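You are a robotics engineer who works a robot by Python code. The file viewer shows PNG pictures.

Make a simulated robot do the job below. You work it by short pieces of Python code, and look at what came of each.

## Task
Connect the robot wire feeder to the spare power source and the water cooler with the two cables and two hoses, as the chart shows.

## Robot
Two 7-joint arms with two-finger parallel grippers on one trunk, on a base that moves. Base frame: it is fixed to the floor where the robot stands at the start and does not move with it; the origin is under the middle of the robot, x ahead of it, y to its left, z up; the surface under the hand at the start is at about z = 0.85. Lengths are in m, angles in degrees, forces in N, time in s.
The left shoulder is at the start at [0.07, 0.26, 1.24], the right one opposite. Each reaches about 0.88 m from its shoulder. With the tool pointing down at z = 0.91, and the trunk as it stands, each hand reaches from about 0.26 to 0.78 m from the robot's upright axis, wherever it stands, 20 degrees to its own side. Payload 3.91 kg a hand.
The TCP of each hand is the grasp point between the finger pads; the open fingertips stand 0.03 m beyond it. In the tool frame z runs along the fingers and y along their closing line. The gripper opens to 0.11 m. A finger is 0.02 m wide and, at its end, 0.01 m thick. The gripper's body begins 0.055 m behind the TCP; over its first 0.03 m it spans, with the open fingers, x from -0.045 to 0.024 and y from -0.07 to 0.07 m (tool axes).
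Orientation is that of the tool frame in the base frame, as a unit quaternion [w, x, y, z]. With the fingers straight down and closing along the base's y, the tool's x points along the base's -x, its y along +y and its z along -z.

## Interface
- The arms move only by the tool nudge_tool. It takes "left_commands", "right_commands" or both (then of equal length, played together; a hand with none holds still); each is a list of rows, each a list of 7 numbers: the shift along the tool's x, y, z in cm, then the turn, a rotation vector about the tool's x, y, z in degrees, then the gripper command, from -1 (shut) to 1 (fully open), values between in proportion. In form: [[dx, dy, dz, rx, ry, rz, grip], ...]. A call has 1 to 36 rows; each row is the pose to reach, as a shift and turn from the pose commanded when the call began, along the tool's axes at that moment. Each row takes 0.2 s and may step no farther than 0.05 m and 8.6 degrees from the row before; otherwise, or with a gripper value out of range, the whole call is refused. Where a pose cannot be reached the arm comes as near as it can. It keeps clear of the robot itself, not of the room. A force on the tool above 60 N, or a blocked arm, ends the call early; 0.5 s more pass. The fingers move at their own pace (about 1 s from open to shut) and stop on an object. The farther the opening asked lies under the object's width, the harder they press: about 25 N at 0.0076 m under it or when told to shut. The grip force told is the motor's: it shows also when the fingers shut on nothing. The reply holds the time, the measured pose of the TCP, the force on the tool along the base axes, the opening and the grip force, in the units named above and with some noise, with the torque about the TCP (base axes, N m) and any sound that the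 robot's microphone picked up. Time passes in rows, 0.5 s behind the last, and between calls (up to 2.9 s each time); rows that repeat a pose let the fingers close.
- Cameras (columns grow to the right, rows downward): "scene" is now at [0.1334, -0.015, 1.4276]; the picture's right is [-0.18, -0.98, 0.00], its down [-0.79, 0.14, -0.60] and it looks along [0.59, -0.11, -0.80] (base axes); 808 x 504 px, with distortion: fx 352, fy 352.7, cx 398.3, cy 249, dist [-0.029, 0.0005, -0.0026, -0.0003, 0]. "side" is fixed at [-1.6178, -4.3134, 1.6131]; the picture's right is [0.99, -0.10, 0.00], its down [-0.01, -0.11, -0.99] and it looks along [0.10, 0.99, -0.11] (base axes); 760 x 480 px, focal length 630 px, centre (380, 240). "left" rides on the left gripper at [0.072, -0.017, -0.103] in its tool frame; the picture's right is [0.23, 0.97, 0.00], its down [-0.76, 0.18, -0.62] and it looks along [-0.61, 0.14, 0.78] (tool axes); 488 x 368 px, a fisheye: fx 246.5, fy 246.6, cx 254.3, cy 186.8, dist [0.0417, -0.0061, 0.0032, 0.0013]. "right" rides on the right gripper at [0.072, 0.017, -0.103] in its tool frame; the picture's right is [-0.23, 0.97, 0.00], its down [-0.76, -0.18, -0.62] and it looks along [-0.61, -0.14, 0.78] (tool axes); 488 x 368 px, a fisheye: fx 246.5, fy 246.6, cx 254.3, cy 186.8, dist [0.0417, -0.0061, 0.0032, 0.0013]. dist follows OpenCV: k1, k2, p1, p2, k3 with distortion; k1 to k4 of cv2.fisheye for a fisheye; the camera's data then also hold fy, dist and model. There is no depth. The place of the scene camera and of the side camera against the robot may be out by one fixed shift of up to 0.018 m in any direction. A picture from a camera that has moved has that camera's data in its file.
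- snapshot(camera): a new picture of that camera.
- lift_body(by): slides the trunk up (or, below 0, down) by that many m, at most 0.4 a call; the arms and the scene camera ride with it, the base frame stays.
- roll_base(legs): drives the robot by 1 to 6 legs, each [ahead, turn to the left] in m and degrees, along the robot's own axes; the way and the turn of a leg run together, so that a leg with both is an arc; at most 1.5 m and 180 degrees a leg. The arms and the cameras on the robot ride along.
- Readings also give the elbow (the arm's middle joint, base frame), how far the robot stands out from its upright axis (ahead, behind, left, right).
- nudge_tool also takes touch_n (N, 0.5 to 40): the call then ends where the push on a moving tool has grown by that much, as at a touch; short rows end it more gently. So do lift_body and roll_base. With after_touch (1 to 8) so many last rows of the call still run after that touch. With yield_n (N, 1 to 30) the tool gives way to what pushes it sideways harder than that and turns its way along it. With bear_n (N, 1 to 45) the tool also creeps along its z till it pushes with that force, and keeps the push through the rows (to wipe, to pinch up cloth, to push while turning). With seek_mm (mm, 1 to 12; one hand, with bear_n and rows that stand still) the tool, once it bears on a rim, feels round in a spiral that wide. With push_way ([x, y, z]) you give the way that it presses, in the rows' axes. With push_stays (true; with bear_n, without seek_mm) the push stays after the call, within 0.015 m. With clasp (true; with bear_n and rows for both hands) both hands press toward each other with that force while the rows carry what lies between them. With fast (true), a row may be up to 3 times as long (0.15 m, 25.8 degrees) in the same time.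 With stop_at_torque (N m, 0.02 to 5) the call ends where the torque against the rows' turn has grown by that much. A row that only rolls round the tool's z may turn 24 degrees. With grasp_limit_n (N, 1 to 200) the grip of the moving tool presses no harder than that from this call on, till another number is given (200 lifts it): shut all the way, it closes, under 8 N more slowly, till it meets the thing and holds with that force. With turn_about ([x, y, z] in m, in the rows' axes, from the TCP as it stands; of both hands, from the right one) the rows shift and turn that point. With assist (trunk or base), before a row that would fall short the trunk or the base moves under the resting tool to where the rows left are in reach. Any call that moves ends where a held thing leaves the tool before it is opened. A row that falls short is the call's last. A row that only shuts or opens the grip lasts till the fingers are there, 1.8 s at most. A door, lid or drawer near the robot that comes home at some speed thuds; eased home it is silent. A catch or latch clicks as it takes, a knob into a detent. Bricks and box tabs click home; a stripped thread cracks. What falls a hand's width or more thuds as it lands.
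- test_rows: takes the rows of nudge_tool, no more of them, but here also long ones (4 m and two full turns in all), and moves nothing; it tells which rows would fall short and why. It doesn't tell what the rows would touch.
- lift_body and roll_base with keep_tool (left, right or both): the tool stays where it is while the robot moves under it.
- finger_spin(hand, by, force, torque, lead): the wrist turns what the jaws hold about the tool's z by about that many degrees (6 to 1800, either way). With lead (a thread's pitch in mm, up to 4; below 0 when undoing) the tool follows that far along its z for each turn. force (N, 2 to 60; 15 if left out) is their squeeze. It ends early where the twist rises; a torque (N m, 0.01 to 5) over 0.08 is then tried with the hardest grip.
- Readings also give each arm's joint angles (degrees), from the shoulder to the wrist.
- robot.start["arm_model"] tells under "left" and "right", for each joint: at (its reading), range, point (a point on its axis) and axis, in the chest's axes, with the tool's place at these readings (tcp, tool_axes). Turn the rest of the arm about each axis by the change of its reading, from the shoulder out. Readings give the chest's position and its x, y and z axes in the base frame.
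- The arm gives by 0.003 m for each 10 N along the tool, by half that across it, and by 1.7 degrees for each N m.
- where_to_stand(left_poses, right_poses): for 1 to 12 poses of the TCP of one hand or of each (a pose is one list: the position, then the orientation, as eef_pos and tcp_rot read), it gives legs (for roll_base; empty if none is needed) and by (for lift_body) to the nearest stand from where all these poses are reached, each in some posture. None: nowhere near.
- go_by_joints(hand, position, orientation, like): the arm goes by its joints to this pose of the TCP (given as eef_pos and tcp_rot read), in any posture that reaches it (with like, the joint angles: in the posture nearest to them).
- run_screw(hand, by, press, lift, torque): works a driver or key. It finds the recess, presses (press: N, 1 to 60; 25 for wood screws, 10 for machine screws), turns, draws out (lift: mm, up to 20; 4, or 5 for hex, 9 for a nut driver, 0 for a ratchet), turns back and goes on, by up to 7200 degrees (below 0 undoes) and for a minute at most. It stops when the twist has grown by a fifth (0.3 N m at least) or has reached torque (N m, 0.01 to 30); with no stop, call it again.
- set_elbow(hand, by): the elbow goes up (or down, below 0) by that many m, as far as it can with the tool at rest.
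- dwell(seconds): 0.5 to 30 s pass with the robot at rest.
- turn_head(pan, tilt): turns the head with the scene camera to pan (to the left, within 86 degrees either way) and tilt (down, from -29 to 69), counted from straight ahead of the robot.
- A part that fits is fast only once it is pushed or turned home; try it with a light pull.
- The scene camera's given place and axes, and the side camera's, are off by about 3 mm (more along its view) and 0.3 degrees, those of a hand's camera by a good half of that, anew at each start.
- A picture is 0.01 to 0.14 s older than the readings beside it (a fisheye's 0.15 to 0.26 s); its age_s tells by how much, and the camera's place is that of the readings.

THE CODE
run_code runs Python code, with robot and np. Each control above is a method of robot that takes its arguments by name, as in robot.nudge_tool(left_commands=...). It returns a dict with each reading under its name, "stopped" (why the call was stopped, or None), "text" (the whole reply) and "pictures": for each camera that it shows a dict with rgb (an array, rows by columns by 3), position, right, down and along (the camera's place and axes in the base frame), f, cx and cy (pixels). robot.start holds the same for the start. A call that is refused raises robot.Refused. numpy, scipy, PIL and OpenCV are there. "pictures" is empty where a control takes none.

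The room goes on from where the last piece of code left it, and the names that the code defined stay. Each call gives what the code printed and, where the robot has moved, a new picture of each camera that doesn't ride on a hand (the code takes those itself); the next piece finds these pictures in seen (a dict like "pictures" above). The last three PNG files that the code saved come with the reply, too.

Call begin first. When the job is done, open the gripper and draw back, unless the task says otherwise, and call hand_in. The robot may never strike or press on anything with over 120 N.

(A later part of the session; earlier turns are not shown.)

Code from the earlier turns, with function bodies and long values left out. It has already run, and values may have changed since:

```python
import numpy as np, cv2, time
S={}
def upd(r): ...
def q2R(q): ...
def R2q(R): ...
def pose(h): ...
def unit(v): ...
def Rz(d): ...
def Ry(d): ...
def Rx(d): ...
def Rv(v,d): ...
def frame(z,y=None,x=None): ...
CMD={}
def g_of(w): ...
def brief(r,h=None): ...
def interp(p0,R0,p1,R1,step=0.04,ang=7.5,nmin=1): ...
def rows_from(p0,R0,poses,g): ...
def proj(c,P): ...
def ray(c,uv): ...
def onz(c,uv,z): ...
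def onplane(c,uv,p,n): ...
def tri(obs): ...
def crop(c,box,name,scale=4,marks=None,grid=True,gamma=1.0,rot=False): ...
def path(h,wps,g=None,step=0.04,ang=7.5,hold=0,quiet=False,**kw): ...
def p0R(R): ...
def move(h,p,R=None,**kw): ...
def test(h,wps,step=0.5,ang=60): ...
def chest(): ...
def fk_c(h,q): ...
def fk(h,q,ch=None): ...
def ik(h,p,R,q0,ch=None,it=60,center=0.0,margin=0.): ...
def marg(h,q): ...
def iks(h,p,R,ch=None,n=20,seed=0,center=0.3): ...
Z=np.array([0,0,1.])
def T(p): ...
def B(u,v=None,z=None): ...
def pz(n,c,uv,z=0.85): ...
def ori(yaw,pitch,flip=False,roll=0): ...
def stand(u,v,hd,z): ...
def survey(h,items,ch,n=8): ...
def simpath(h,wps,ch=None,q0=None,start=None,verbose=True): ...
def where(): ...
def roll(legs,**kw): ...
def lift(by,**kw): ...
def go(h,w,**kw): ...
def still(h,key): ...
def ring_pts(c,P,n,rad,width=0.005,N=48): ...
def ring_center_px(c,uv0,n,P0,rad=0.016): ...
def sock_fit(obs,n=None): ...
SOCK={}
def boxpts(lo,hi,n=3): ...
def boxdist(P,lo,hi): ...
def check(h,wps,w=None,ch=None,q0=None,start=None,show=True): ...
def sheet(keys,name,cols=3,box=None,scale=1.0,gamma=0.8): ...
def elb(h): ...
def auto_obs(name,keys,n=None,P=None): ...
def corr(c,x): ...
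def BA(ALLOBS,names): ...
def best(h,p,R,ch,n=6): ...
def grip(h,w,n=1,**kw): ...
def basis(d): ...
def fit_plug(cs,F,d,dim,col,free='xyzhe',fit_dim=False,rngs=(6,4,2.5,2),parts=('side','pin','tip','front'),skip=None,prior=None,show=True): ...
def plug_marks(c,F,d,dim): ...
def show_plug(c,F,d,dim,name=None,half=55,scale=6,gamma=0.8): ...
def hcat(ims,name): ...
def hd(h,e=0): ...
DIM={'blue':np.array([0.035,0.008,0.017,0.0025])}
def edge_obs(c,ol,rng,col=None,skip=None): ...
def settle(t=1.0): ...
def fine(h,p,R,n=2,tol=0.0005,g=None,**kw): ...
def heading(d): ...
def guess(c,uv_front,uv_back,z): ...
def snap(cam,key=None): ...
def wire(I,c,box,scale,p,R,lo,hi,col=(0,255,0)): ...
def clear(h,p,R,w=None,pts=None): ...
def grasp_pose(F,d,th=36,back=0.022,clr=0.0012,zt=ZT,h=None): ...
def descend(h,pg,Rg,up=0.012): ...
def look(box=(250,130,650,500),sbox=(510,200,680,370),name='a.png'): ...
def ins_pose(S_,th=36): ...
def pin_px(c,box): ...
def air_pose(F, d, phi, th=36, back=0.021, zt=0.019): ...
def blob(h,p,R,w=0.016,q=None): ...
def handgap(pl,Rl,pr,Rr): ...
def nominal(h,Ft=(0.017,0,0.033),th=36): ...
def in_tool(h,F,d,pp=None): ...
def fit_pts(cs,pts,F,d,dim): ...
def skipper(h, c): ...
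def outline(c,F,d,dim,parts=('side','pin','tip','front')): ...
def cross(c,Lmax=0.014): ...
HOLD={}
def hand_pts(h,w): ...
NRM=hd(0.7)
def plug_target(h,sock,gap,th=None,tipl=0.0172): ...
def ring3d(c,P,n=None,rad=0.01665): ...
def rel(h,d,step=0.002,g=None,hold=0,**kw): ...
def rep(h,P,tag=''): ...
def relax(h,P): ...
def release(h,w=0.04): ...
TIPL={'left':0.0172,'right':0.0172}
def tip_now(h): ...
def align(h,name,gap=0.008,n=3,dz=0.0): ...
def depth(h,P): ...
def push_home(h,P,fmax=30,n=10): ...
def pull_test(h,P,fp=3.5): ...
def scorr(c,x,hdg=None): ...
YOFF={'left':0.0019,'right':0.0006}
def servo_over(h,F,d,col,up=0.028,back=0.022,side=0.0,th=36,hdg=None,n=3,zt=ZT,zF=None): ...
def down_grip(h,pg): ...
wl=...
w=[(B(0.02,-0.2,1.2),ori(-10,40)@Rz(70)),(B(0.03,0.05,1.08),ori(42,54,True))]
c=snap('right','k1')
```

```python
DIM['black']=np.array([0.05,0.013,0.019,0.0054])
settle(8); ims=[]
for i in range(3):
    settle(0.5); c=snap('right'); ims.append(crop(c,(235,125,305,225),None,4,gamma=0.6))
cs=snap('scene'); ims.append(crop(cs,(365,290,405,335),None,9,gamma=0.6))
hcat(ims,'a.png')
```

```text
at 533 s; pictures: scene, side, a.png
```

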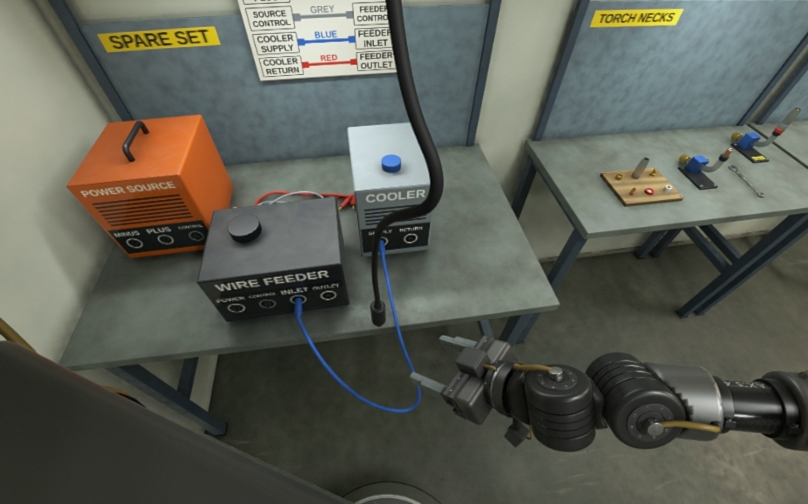

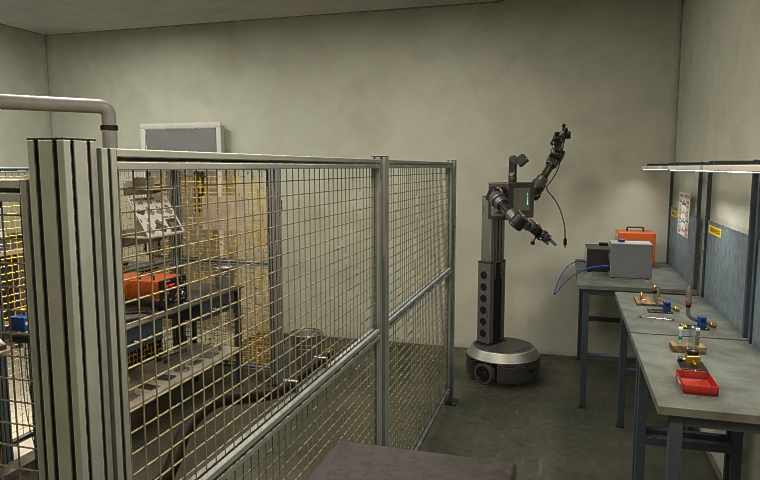

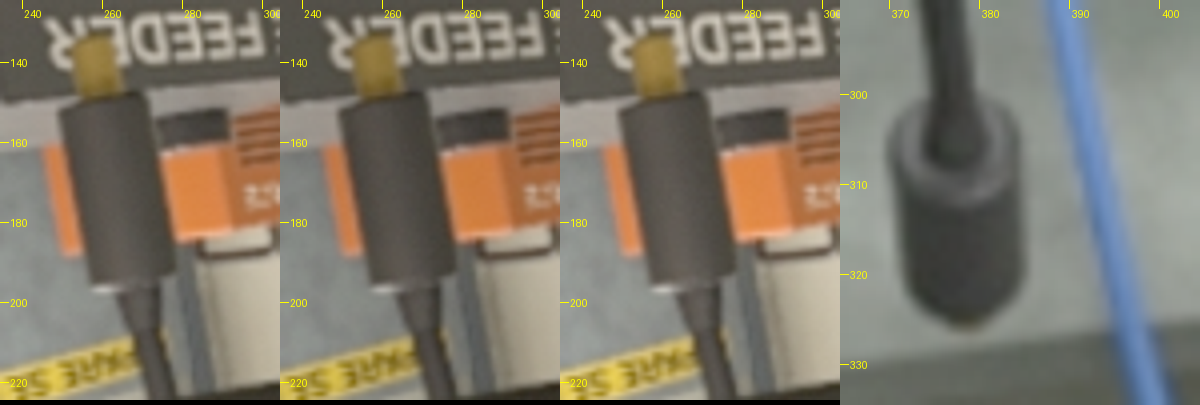

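```python
dimk=DIM['black']
Pb,e=tri([(c,(267.5,195)),(cs,(377.3,306))]); print(T(Pb),e)
F,d,_=fit_plug([c,cs],Pb-Z*0.05,-Z,dimk,'black',parts=('side','front'),rngs=(3,2,2))
def air_grab_approach(h,F,d,col,phi,back,th=36,zt=0.019):
    dim=DIM[col]; d=unit(d-2*Z)
    pg,Rg=air_pose(F,d,phi,th,back,zt); pg=pg-Rg[:,1]*YOFF[h]
    w=[(pg-hd(phi)*0.04,Rg),(pg,Rg)]; check(h,w,w=0.07); settle(0.5); CMD[h]=None; go(h,w,step=0.012,quiet=True); settle(1)
    c=snap(h); F,d,_=fit_plug([c],F,d,dim,col,free='xyzh' ,rngs=(5,3,2),prior=lambda F2,d2,F0=F:list((F2-F0)*1000*0.1)+list((d2+Z)*10))
    p,R=pose(h); print('grasp point in tool',(R.T@(F-d*back-p)*1000).round(1),'want',[0,YOFF[h]*1000,zt*1000])
    return F,d,c
F,d,c=air_grab_approach('right',F,d,'black',42,0.027)
show_plug(c,F,d,dimk,'a.png',half=100,scale=3.5,gamma=0.6)
```

```text
[0.1353 0.1417 1.0995] [3.9, 2.5]
F [0.1445 0.1443 1.051 ] head -14.6 elev -88.9 dim [0.05   0.013  0.019  0.0054] n 42 med 0.17
clearance [(0.142, 'finger/feeder'), (0.217, 'finger/table'), (0.224, 'body/feeder'), (0.25, 'finger/cooler')] q [ 60.  11. -91. 110. -27. -40.  77.]
F [0.1383 0.1425 1.0517] head -49.9 elev -89.4 dim [0.05   0.013  0.019  0.0054] n 39 med 0.71
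grasp point in tool [ 1.1  6.3 16.8] want [0, 0.6, 19.0]
at 538 s; pictures: scene, side, a.png
```

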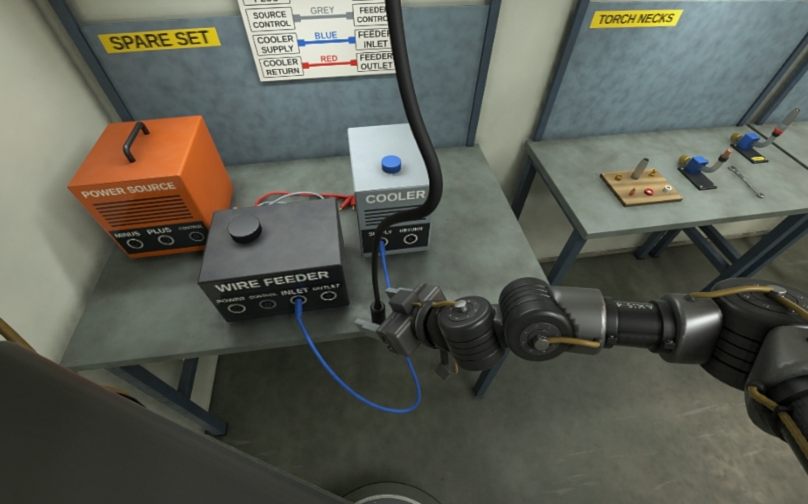

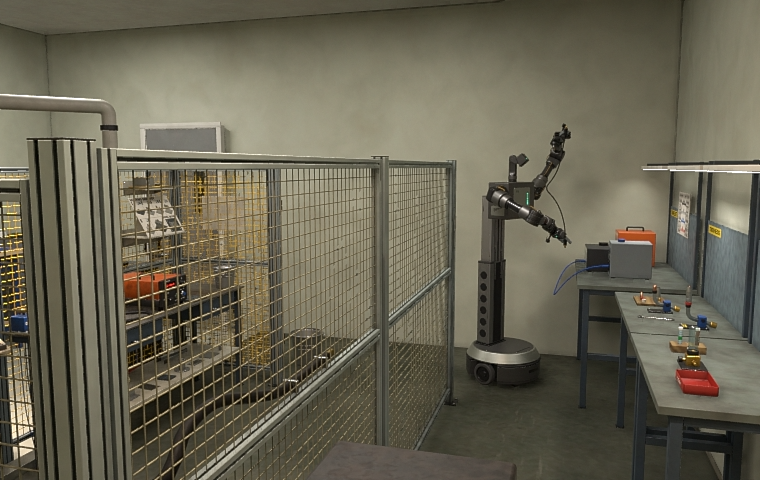

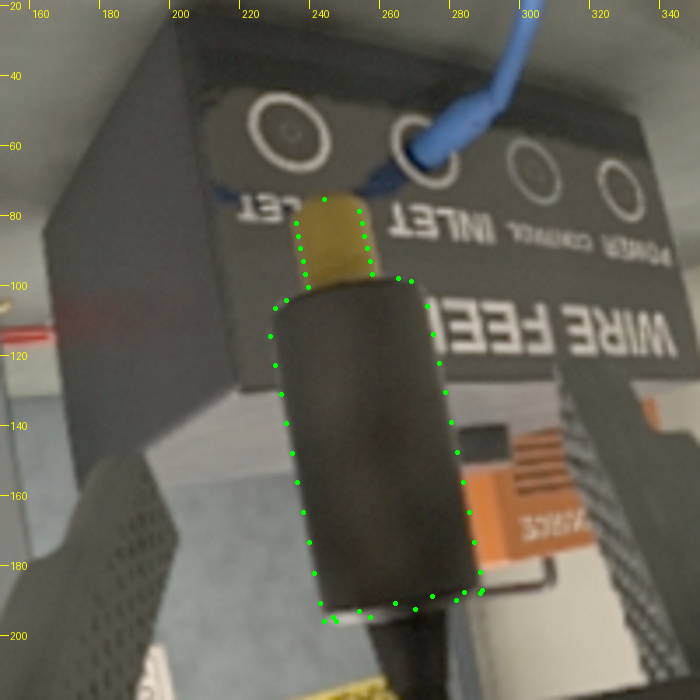

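```python
def air_close(h,F,d,back,zt=0.019):
    p,R=pose(h); e=R.T@(F-d*back-p)-np.array([0,YOFF[h],zt])
    rel(h,R@e,step=0.004,hold=2); grip(h,0); settle(0.5); return snap(h)
c=air_close('right',F,d,0.027,0.018)
crop(c,(180,40,340,230),'a.png',3,gamma=0.6)
# posture change of the left arm: look at the candidates
pl,Rl=B(0.2,0.30,1.5),ori(-35,70)
for q in iks('left',pl,Rl,n=12): print(q.round(0),round(marg('left',q)),T(fk('left',q)[2][3]).round(2))
simpath('left',[(pl,Rl),(B(0.26,0.32,1.3),ori(-35,50))]); 
```

```text
t=539.6 stopped=None
  right p=[0.1678, 0.0763, 1.09] q=[0.446, -0.159, 0.877, 0.079] F=[-0.4, -0.2, -0.7] T=[0.02, -0.04, 0.04] open=0.0248 gf=25.3 j=[68.6, 9.7, -103.5, 111.1, -18.5, -39.1, 83.9]
  >> right joints allow a turn about the tool's z of: [120.0, -280.0]
   [0.2 0.3 1.5] [ 23. 147.  -4. 144. -14.  -9. -26.] minmarg 0 err [0.046 5.46 ] elbow [-0.09  0.63  1.73]
   [0.26 0.32 1.3 ] [-13. 133. -10. 144.  -8. -31. -46.] minmarg 0 err [0.049 5.679] elbow [0.1  0.6  1.66]
at 540 s; pictures: scene, side, a.png
```

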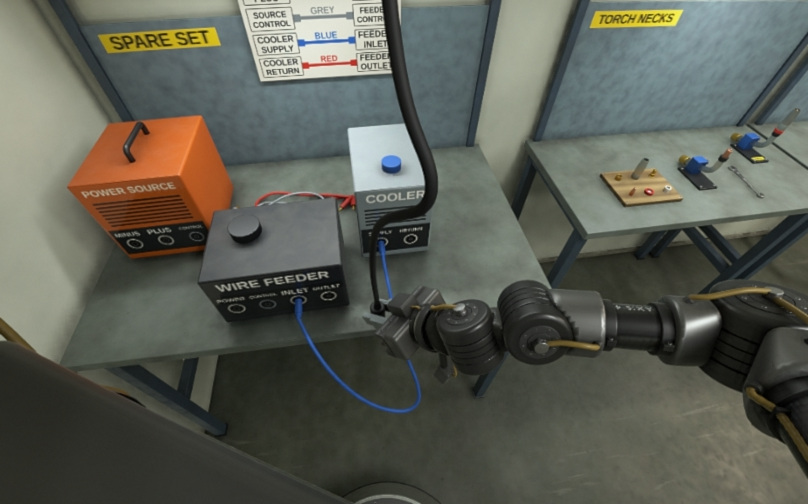

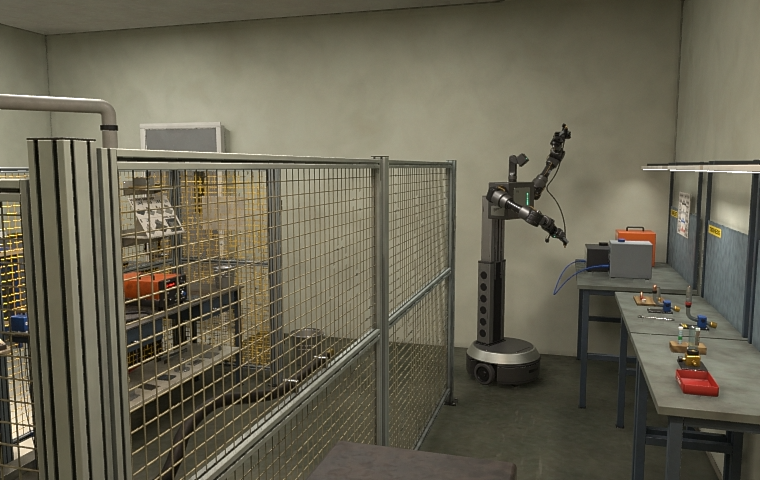

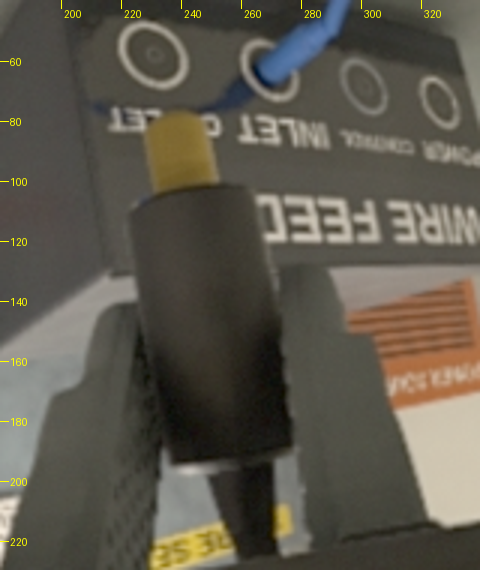

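```python
w=[(B(0.30,0.26,1.72),ori(-50,90)),(B(0.43,0.42,1.48),ori(-30,72))]
check('left',w,w=0.026); simpath('left',w)
for x in w: go('left',[x],step=0.025,quiet=True); elb('left')
for q in iks('left',*pose('left'),n=14): print(q.round(0),round(marg('left',q)),T(fk('left',q)[2][3]).round(2))
```

```text
clearance [(0.108, 'upper/wall'), (0.12, 'fore/wall'), (0.27, 'finger/lamp'), (0.304, 'body/lamp')] q [ -2.  91.  36. 116. -54. -15. -68.]
   [0.3  0.26 1.72] [ -6. 117.  55. 117. -39.  -5. -45.] minmarg 12 err [0.    0.001] elbow [0.08 0.67 1.61]
   [0.43 0.42 1.48] [  0.  91.  34. 116. -54. -15. -68.] minmarg 23 err [0. 0.] elbow [0.1  0.72 1.45]
left j [-5.3, 116.9, 54.2, 116.3, -38.3, -4.2, -45.6] elbow [0.083 0.667 1.612] left extent v 0.870
left j [-3.6, 91.4, 36.9, 115.4, -53.5, -14.6, -68.9] elbow [0.098 0.718 1.446] left extent v 0.910
[ -9.  91.  42. 115. -53. -14. -69.] 29 [0.1  0.72 1.45]
[  3.  92.  30. 115. -53. -14. -69.] 29 [0.1  0.72 1.45]
[103.  89. -68. 115. -56. -15. -70.] 28 [0.1  0.71 1.44]
[ 91.  89. -55. 115. -56. -15. -70.] 28 [0.11 0.71 1.44]
[ 54.  87. -16. 115. -59. -16. -70.] 25 [0.11 0.71 1.43]
[ 11. 126. -20. 117.  -3. -10. -57.] 21 [0.03 0.68 1.63]
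at 546 s; pictures: scene, side
```

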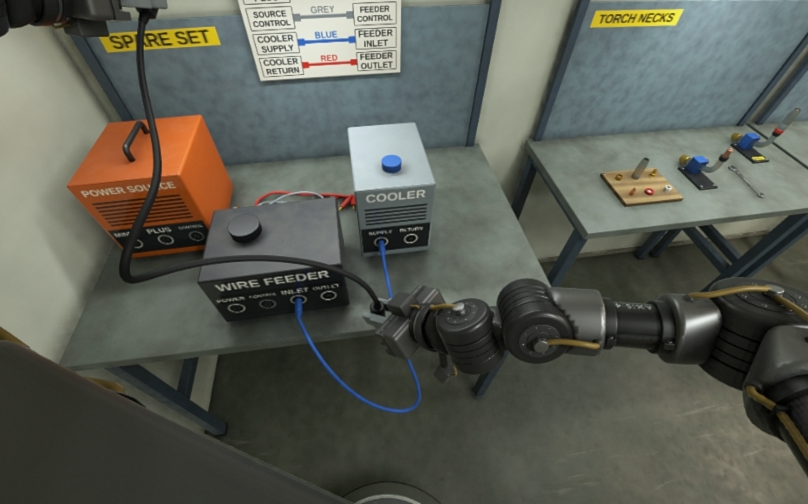

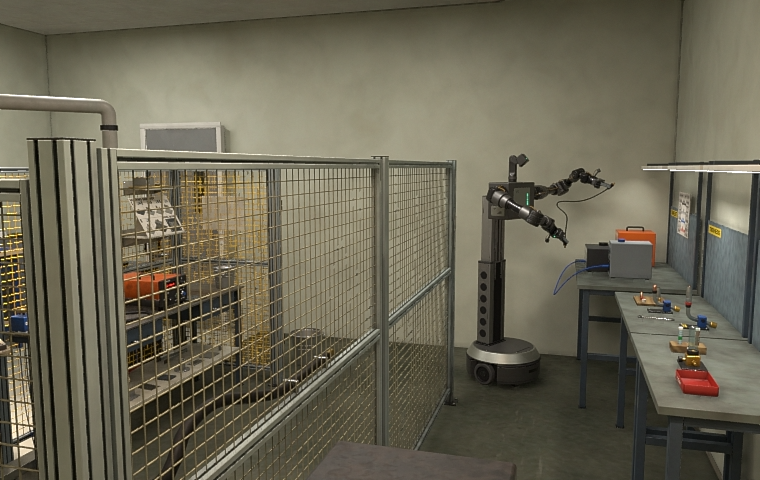

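```python
p,R=pose('left')
r=upd(robot.go_by_joints(hand='left',position=[float(x) for x in p],orientation=R2q(R),like=[100,88,-66,115,-56,-15,-70])); CMD['left']=None; brief(r,'left')
w=[(B(0.42,0.36,1.3),ori(-25,50))]; check('left',w,w=0.026); simpath('left',w); go('left',w,step=0.025,quiet=True); elb('left')
R1=ori(35,54,True)@Rz(-90)
w=[(B(0.14,0.08,1.12),R1),(B(0.17,0.03,1.13),ori(15,45))]
check('right',w,w=0.026); simpath('right',w); go('right',w,step=0.02,ang=6); elb('right')
```

```text
t=551.4 stopped=None
  left p=[0.5585, 0.2313, 1.4802] q=[0.254, 0.727, -0.353, 0.531] F=[-0.2, -0.8, -1.4] T=[-0.06, 0.11, 0.07] open=0.0242 gf=24.9 j=[-33.2, 91.8, 68.7, 114.5, -55.8, -14.1, -68.8]
clearance [(0.114, 'upper/wall'), (0.126, 'fore/wall'), (0.223, 'finger/knob'), (0.243, 'body/knob')] q [-33. 108.  34. 120. -46. -23. -48.]
   [0.42 0.36 1.3 ] [-31. 109.  30. 120. -44. -23. -48.] minmarg 23 err [0.    0.001] elbow [0.15 0.66 1.52]
left j [-48.4, 103.6, 55.4, 120.2, -54.4, -24.2, -49.6] elbow [0.154 0.668 1.473] left extent v 0.902
clearance [(0.152, 'finger/feeder'), (0.226, 'finger/table'), (0.232, 'body/feeder'), (0.234, 'finger/cooler')] q [ 81.   9. -96. 112. -54. -47. -47.]
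   [0.14 0.08 1.12] [ 63.  16. -85. 116. -36. -44.  -1.] minmarg 28 err [0. 0.] elbow [-0.11 -0.28  1.24]
   [0.17 0.03 1.13] [ 80.   9. -94. 112. -56. -48. -48.] minmarg 28 err [0.    0.002] elbow [-0.05 -0.26  1.34]
t=560.3 stopped=None
  right p=[0.1706, -0.0328, 1.1293] q=[0.016, 0.922, -0.055, 0.383] F=[2.2, 0.6, -0.9] T=[0.01, 0.03, -0.26] open=0.0248 gf=24.7 j=[103.9, -1.3, -127.6, 113.3, -26.3, -40.6, -33.4]
  >> right joints allow a turn about the tool's z of: [230.0, -150.0]
right j [103.9, -1.3, -127.6, 113.3, -26.3, -40.6, -33.4] elbow [-0.023 -0.208  1.486] left extent v 0.903
at 560 s; pictures: scene, side
```

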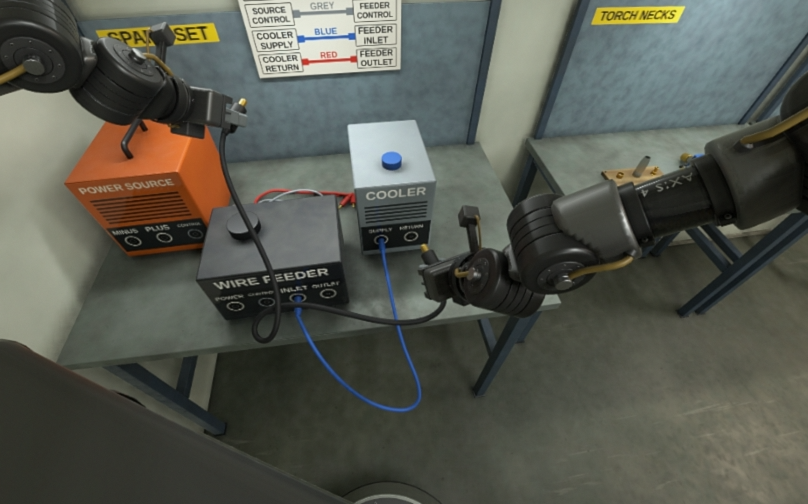

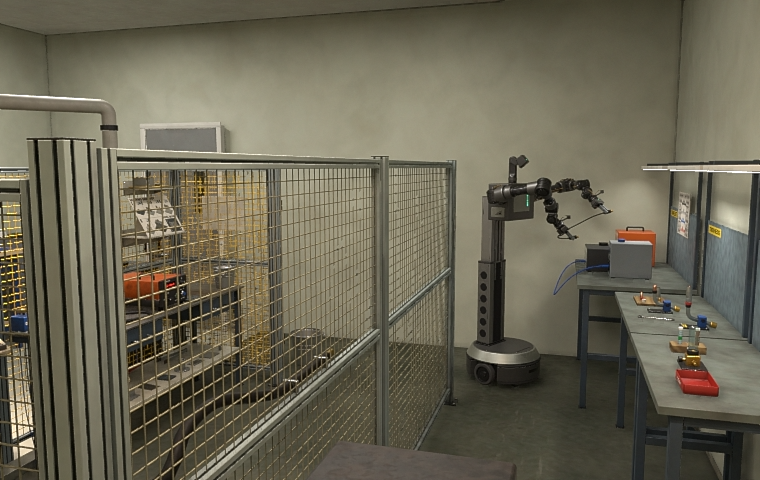

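```python
def jpath(h,q1,n=12):
    q0=np.array(S[h+'_joint angles']); 
    for s in np.linspace(0,1,n):
        p,R,pts,_=fk(h,q0+(q1-q0)*s); print(T(p).round(2),T(R[:,2]).round(2),'el',T(pts[3]).round(2),clear(h,p,R,0.026,pts)[0])
pl,Rl=B(0.42,0.33,1.28),ori(-25,50)
qs=iks('left',pl,Rl,n=14)
for q in qs: print(q.round(0),round(marg('left',q)),T(fk('left',q)[2][3]).round(2))
q1=[q for q in qs if q[1]<88 and q[0]>40][0]; jpath('left',q1,7)
```

```text
[-42. 112.  38. 121. -43. -27. -45.] 23 [0.17 0.64 1.51]
[-33. 119.  21. 121. -33. -26. -43.] 23 [0.17 0.62 1.56]
[ 94.  74. -83. 120. -64. -30. -49.] 20 [0.18 0.65 1.42]
[ 82.  74. -67. 120. -69. -31. -49.] 15 [0.18 0.64 1.4 ]
[-31. 147. -13. 121.   6. -25. -34.] 0 [0.16 0.49 1.67]
[0.42 0.36 1.3 ] [ 0.69 -0.32 -0.64] el [0.15 0.67 1.47] (0.157, 'upper', 'wall')
[0.42 0.42 1.3 ] [ 0.74 -0.23 -0.64] el [0.12 0.7  1.47] (0.128, 'upper', 'wall')
[0.42 0.45 1.28] [ 0.74 -0.2  -0.64] el [0.1  0.71 1.44] (0.112, 'upper', 'wall')
[0.41 0.45 1.26] [ 0.72 -0.23 -0.66] el [0.11 0.71 1.41] (0.112, 'upper', 'wall')
[0.41 0.41 1.25] [ 0.69 -0.28 -0.66] el [0.13 0.7  1.39] (0.128, 'upper', 'wall')
[0.42 0.36 1.25] [ 0.68 -0.32 -0.66] el [0.16 0.67 1.39] (0.153, 'upper', 'wall')
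[0.42 0.33 1.28] [ 0.69 -0.32 -0.64] el [0.18 0.65 1.42] (0.179, 'upper', 'wall')
at 560 s; pictures: none, as the robot has not moved
```

```python
r=upd(robot.go_by_joints(hand='left',position=[float(x) for x in pl],orientation=R2q(Rl),like=[float(x) for x in q1])); CMD['left']=None; brief(r,'left'); elb('left')
```

```text
Traceback (most recent call last):
  File "code87", line 2, in <module>
    r=upd(robot.go_by_joints(hand='left',position=[float(x) for x in pl],orientation=R2q(Rl),like=[float(x) for x in q1])); CMD['left']=None; brief(r,'left'); elb('left')
          ~~~~~~~~~~~~~~~~~~^^^^^^^^^^^^^^^^^^^^^^^^^^^^^^^^^^^^^^^^^^^^^^^^^^^^^^^^^^^^^^^^^^^^^^^^^^^^^^^^^^^^^^^^^^^^^
Refused: it found no way there; nothing moved
at 560 s; pictures: scene, side
```

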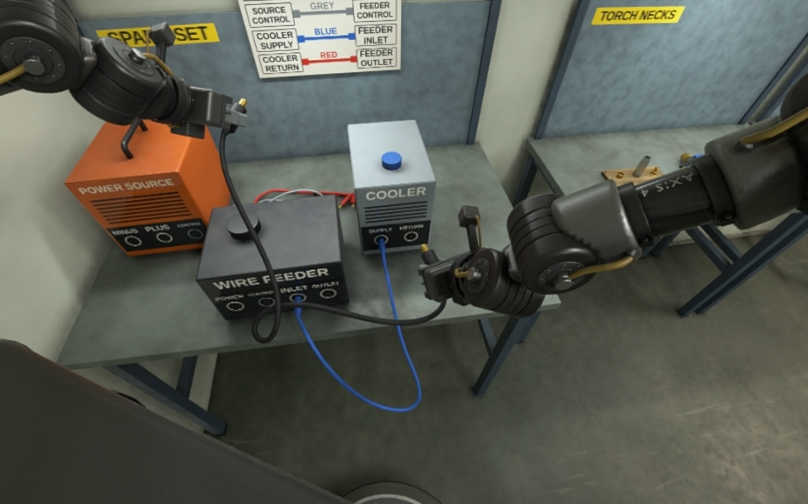

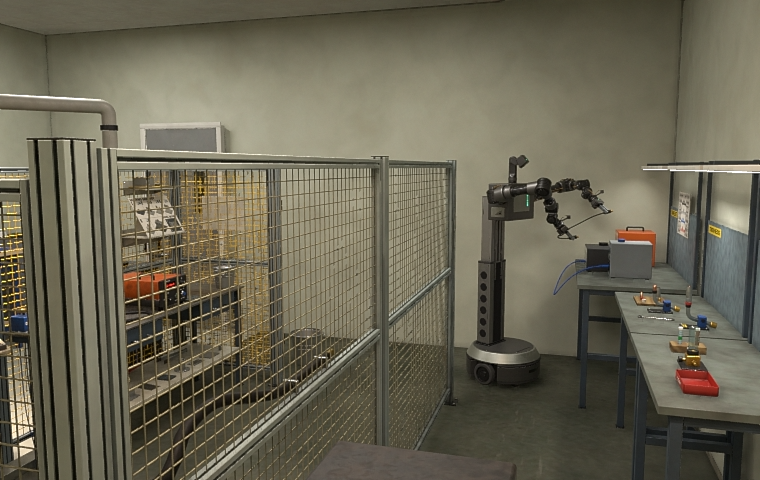

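```python
for w in ([(B(0.42,0.45,1.33),ori(-25,55)),(B(0.40,0.45,1.2),ori(-25,58))],[(B(0.42,0.48,1.36),ori(-25,60)),(B(0.38,0.47,1.2),ori(-25,62))]):
    simpath('left',w); check('left',w,w=0.026); test('left',w)
```

```text
[0.42 0.45 1.33] [-21.  86.  43. 118. -63. -18. -67.] minmarg 21 err [0.    0.001] elbow [0.09 0.72 1.4 ]
   [0.4  0.45 1.2 ] [-21.  66.  31. 120. -47. -30. -89.] minmarg 23 err [0.    0.001] elbow [0.04 0.72 1.27]
clearance [(0.098, 'upper/wall'), (0.11, 'fore/wall'), (0.126, 'finger/knob'), (0.147, 'finger/source')] q [-23.  68.  31. 121. -45. -30. -89.]
every row is in reach
   [0.42 0.48 1.36] [-18.  80.  51. 116. -67. -17. -73.] minmarg 17 err [0.    0.001] elbow [0.08 0.73 1.37]
   [0.38 0.47 1.2 ] [-24.  56.  41. 123. -50. -29. -97.] minmarg 19 err [0.    0.001] elbow [0.   0.71 1.22]
clearance [(0.096, 'upper/wall'), (0.108, 'fore/wall'), (0.127, 'finger/knob'), (0.152, 'body/feeder')] q [-24.  56.  41. 123. -50. -29. -97.]
every row is in reach
at 560 s; pictures: scene, side
```

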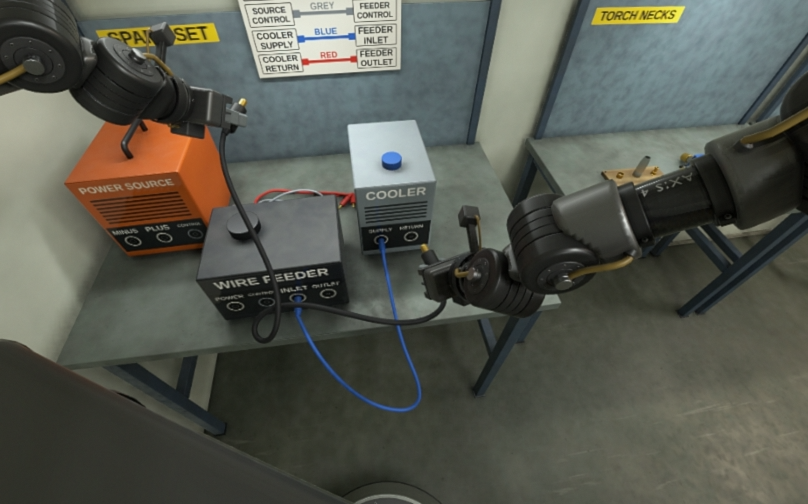

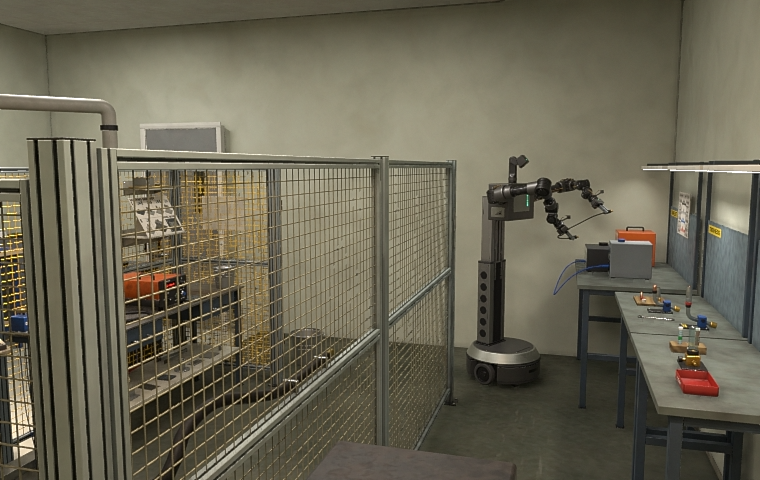

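```python
go('right',[(B(0.16,0.10,1.13),ori(25,45))],quiet=True)
for x in [(B(0.42,0.45,1.33),ori(-25,55)),(B(0.40,0.45,1.2),ori(-25,58)),(B(0.33,0.36,1.15),ori(-40,48))]:
    check('left',[x],w=0.026); go('left',[x],step=0.025,quiet=True); elb('left')
```

```text
clearance [(0.104, 'upper/wall'), (0.116, 'fore/wall'), (0.223, 'finger/source'), (0.231, 'finger/knob')] q [-24.  86.  46. 118. -62. -18. -67.]
left j [-38.9, 86.7, 59.7, 118.1, -60.1, -18.3, -66.7] elbow [0.09  0.721 1.406] left extent v 0.911
clearance [(0.094, 'upper/wall'), (0.106, 'fore/wall'), (0.126, 'finger/knob'), (0.147, 'finger/source')] q [-27.  70.  32. 121. -41. -29. -88.]
left j [-41.6, 76.4, 35.3, 120.7, -28.9, -28.8, -86.7] elbow [0.045 0.737 1.346] left extent v 0.910
clearance [(0.079, 'finger/knob'), (0.091, 'upper/wall'), (0.101, 'finger/feeder'), (0.103, 'fore/wall')] q [ -5.  81.  -8. 128. -35. -30. -84.]
left j [-46.0, 95.4, 18.0, 128.3, -15.9, -29.6, -81.9] elbow [0.121 0.702 1.429] left extent v 0.914
at 566 s; pictures: scene, side
```

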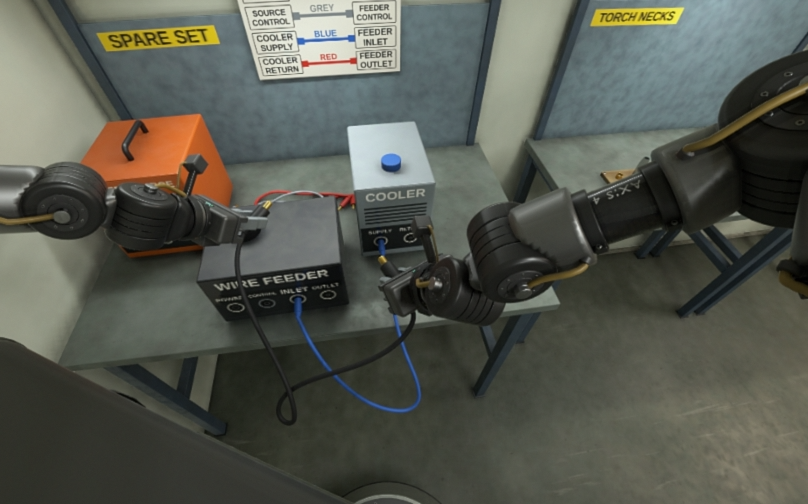

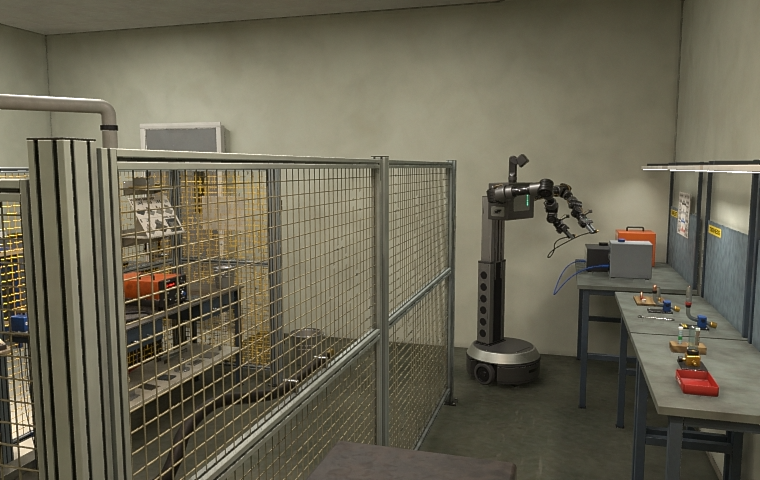

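```python
go('left',[(B(0.39,0.46,1.19),ori(-25,58))],step=0.025,quiet=True); elb('left')
r=upd(robot.set_elbow(hand='left',by=-0.15)); brief(r,'left'); elb('left')
```

```text
left j [-42.2, 72.5, 37.6, 121.4, -30.7, -27.9, -89.4] elbow [0.03 0.74 1.33] left extent v 0.905
t=569.3 stopped=None
  left p=[0.5295, 0.2841, 1.1889] q=[0.191, 0.804, -0.344, 0.446] F=[-1.4, -2.0, -1.1] T=[-0.06, 0.05, 0.15] open=0.0242 gf=25.1 j=[-5.3, 47.5, 39.5, 119.8, -71.6, -33.6, -97.6]
left j [-5.3, 47.5, 39.5, 119.8, -71.6, -33.6, -97.6] elbow [0.035 0.653 1.174] left extent v 0.845
at 569 s; pictures: scene, side
```

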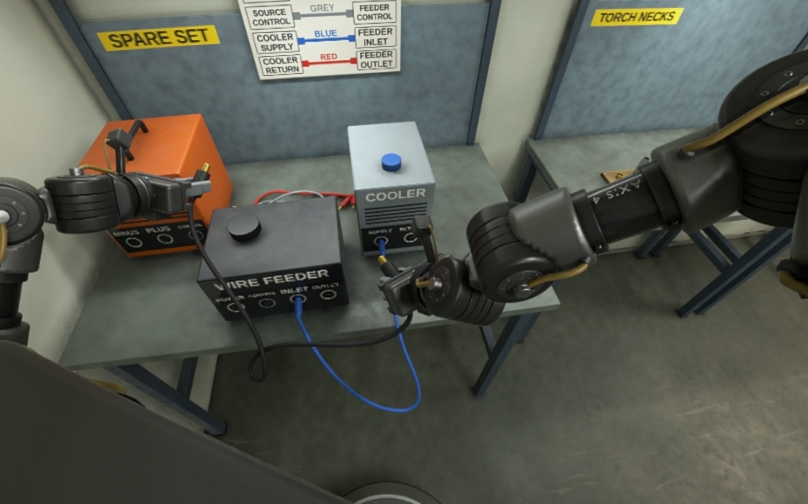

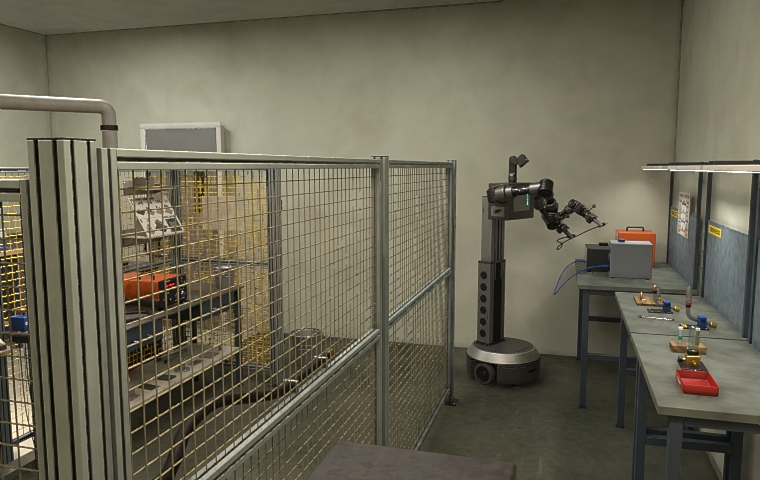

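```python
def meet_poses(cu,cv,z,hdg,sep=0.155,th=42):
    c=B(cu,cv,z); l=hd(hdg+90)
    return c+l*sep/2,ori(hdg-50,th),c-l*sep/2,ori(hdg+50,th)
pl,Rl,pr,Rr=meet_poses(0.24,0.13,1.12,-15)
print(handgap(pl,Rl,pr,Rr),T(pl),T(pr))
w=[(pr,Rr)]; check('right',w,w=0.026); go('right',w,quiet=True); elb('right')
w=[(B(0.33,0.34,1.13),ori(-45,50)),(pl,Rl)]; check('left',w,w=0.026); simpath('left',w)
for x in w: go('left',[x],step=0.02,quiet=True); elb('left')
settle(1.5); cl=snap('left','m2l'); cr=snap('right','m2r')
Fl,dl=(lambda p,R:(p+R@HOLD['left'][0],R@HOLD['left'][1]))(*pose('left')); Fr,dr=nominal('right',(0.0218,0.0006,0.034),36)
hcat([crop(c,box,None,2.6,gamma=0.7,marks=np.r_[plug_marks(c,Fl,dl,dimk),plug_marks(c,Fr,dr,dimk)]) for c,box in((cl,(200,0,450,200)),(cr,(50,0,300,200)))],'a.png')
```

```text
0.07971897980817086 [0.2601 0.2049 1.12  ] [0.2199 0.0551 1.12  ]
clearance [(0.149, 'finger/feeder'), (0.181, 'finger/cooler'), (0.214, 'body/cooler'), (0.222, 'body/feeder')] q [  91.    4. -112.   96.  -29.  -19.  -70.]
right j [98.2, -0.8, -125.6, 96.2, -16.5, -16.8, -62.3] elbow [-0.016 -0.213  1.456] left extent v 0.844
clearance [(0.068, 'finger/knob'), (0.07, 'finger/feeder'), (0.1, 'body/feeder'), (0.11, 'body/knob')] q [ 34.  56. -35. 128. -65. -31. -85.]
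   [0.33 0.34 1.13] [ -5.  61.   7. 124. -52. -29. -97.] minmarg 20 err [0.    0.002] elbow [0.07 0.68 1.24]
   [0.26  0.205 1.12 ] [ 35.  57. -38. 128. -63. -31. -85.] minmarg 16 err [0.    0.003] elbow [0.17 0.6  1.26]
left j [-1.6, 50.7, 15.8, 124.3, -67.1, -30.5, -98.2] elbow [0.057 0.647 1.183] left extent v 0.842
left j [31.6, 52.9, -29.6, 128.2, -70.9, -31.8, -84.3] elbow [0.166 0.582 1.227] left extent v 0.839
at 576 s; pictures: scene, side, a.png
```

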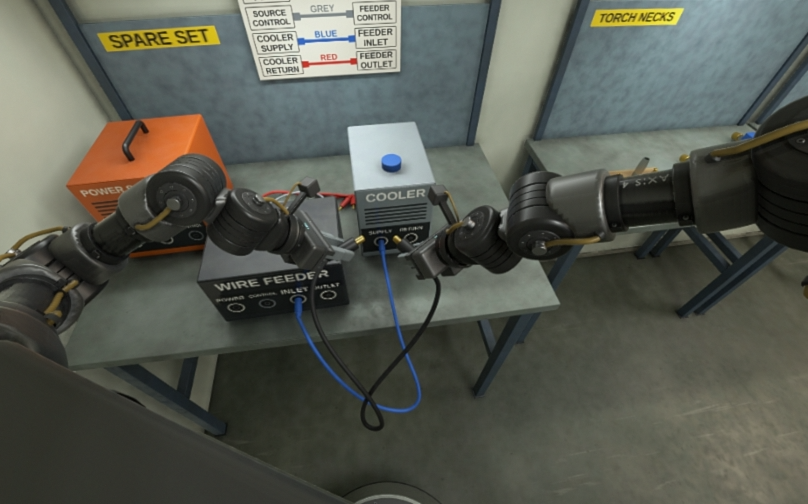

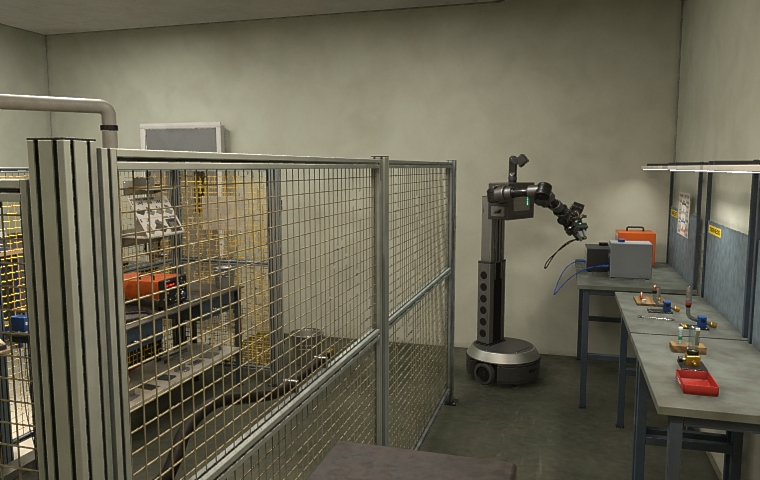

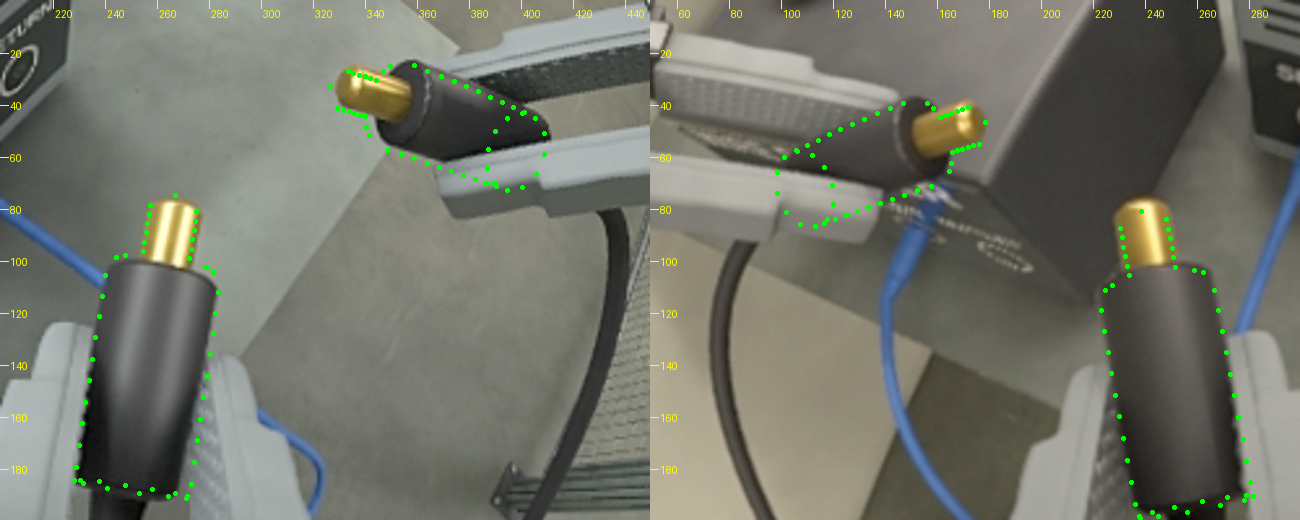

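```python
def measure_both(cl,cr,init,col,dim,Lmax=0.022,ycut=140):
    ims=[]
    for h,c,co in(('left',cl,cr),('right',cr,cl)):
        F0,d0=init[h]
        sk=lambda uv,tag,h=h: tag=='side' and 200<uv[0]<300 and uv[1]>ycut and ((h=='right' and uv[0]>255) or (h=='left' and uv[0]<252))
        F1,d1,dm=fit_plug([c],F0,d0,dim,col,skip=sk,show=False,free='xyzh'); print('own'); in_tool(h,F1,d1)
        F,d,dm=fit_plug([c,cross(co,Lmax)],F0,d0,dim,col,skip=sk,rngs=(5,3,2,2),show=False,fit_dim=True); print('both',dm); HOLD[h]=in_tool(h,F,d); TIPL[h]=dm[2]
        ims+=[show_plug(x,F,d,dm,half=45,scale=4,gamma=0.7) for x in(c,co)]
    hcat(ims,'a.png')
measure_both(cl,cr,{'left':(Fl,dl),'right':(Fr,dr)},'black',dimk,ycut=200)
```

```text
own
    left F_t [20.5  2.1 39.6] theta 35.8 yaw -0.7 tip_t [34.4  1.9 49.7]
both [0.05   0.0126 0.0179 0.0057]
    left F_t [22.7  1.5 34.8] theta 32.0 yaw -0.9 tip_t [37.3  1.3 43.9]
own
    right F_t [24.3  1.  32.5] theta 36.0 yaw 1.0 tip_t [38.2  1.3 42.6]
both [0.05   0.0128 0.0204 0.0059]
    right F_t [23.3  0.7 31.9] theta 36.1 yaw 0.3 tip_t [37.2  0.8 42.1]
at 576 s; pictures: a.png
```

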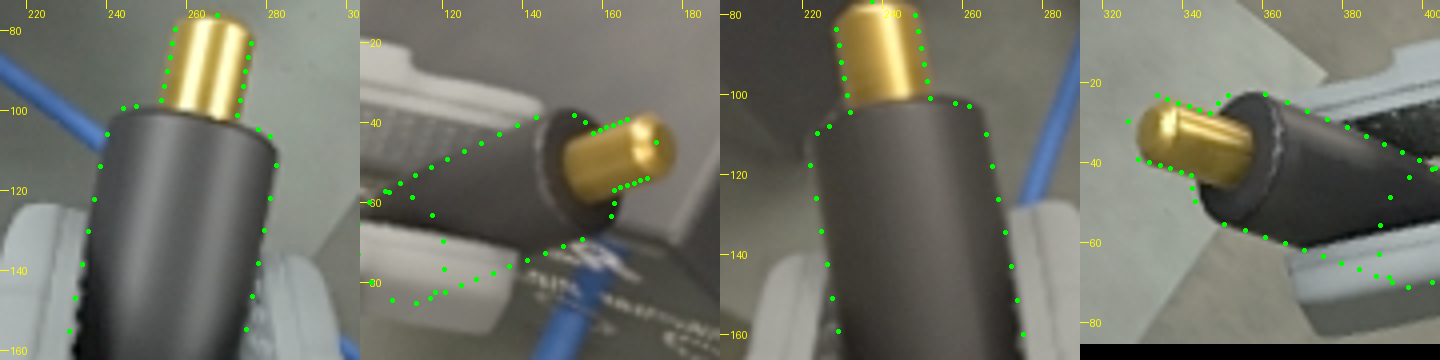

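```python
def th_dir(t): return np.array([np.cos(np.radians(t)),0,np.sin(np.radians(t))])
HOLD['left']=(np.array([22.5,1.6,36.0])/1000,th_dir(34.5)); HOLD['right']=(np.array([23.5,0.8,32.2])/1000,th_dir(36)); TIPL={'left':0.019,'right':0.019}
w=[(B(0.38,0.2,1.23),ori(-40,55))]; check('left',w,w=0.026); simpath('left',w); go('left',w,quiet=True); elb('left')
w=[(B(0.2,-0.06,1.23),ori(0,45))]; check('right',w,w=0.026); simpath('right',w); go('right',w,quiet=True); elb('right')
print(S['stands out'],where())
ch=stand(-0.22,0.2,-3,1.36)
for h in('left','right'):
    p,R,pts,_=fk(h,S[h+'_joint angles'],ch); print(h,T(p),T(pts[3]),clear(h,p,R,0.026,pts)[:3])
pi_,Ri=plug_target('left',SOCK['plus'],0.02,tipl=0.019)
p0,R0=fk('left',S['left_joint angles'],ch)[:2]
w=[(B(0.40,0.62,1.1),ori(0,45)),(pi_-NRM*0.05+Z*0.01,Ri),(pi_+NRM*0.04,Ri)]
simpath('left',w,ch=ch); check('left',w,w=0.026,ch=ch,start=(p0,R0))
```

```text
clearance [(0.089, 'finger/feeder'), (0.113, 'finger/cooler'), (0.12, 'body/feeder'), (0.163, 'finger/cap')] q [ 56.  58. -46. 121. -62. -43. -66.]
   [0.38 0.2  1.23] [ 59.  59. -51. 121. -59. -42. -65.] minmarg 16 err [0.    0.003] elbow [0.21 0.58 1.32]
left j [47.6, 52.0, -31.1, 120.8, -71.6, -44.1, -67.4] elbow [0.207 0.552 1.273] left extent v 0.836
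clearance [(0.174, 'finger/feeder'), (0.187, 'finger/cooler'), (0.231, 'body/cooler'), (0.238, 'finger/cap')] q [ 101.   12. -102.  112.  -60.  -35.  -24.]
   [ 0.2  -0.06  1.23] [ 100.   13. -100.  112.  -62.  -36.  -25.] minmarg 22 err [0.    0.002] elbow [-0.06 -0.28  1.48]
right j [113.9, 7.3, -120.3, 112.9, -42.4, -31.2, -18.9] elbow [-0.061 -0.248  1.556] left extent v 0.836
[0.627, 0.284, 0.632, 0.357] [ -0.2966   0.2043 -29.6   ]
left [0.3888 0.4914 1.1724] [0.0781 0.7336 1.2152] [(0.091, 'upper', 'wall'), (0.098, 'finger', 'knob'), (0.103, 'fore', 'wall')]
right [0.3431 0.179  1.1731] [ 0.1871 -0.1035  1.4992] [(0.088, 'finger', 'cooler'), (0.124, 'finger', 'feeder'), (0.145, 'finger', 'cap')]
   [0.4  0.62 1.1 ] [ 50.  65. -47. 107. -57. -37. -70.] minmarg 19 err [0.    0.004] elbow [0.03 0.78 1.26]
   [0.406 0.67  0.943] [ 43.  59. -57.  82. -41. -27. -88.] minmarg 32 err [0.    0.001] elbow [0.04 0.76 1.21]
   [0.496 0.671 0.933] [ 55.  46. -62.  54. -40. -18. -99.] minmarg 43 err [0. 0.] elbow [0.12 0.69 1.21]
clearance [(0.01, 'finger/source'), (0.02, 'cam/source'), (0.046, 'body/source'), (0.047, 'upper/wall')] q [  53.   45.  -58.   54.  -41.  -20. -101.]
at 580 s; pictures: scene, side
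```

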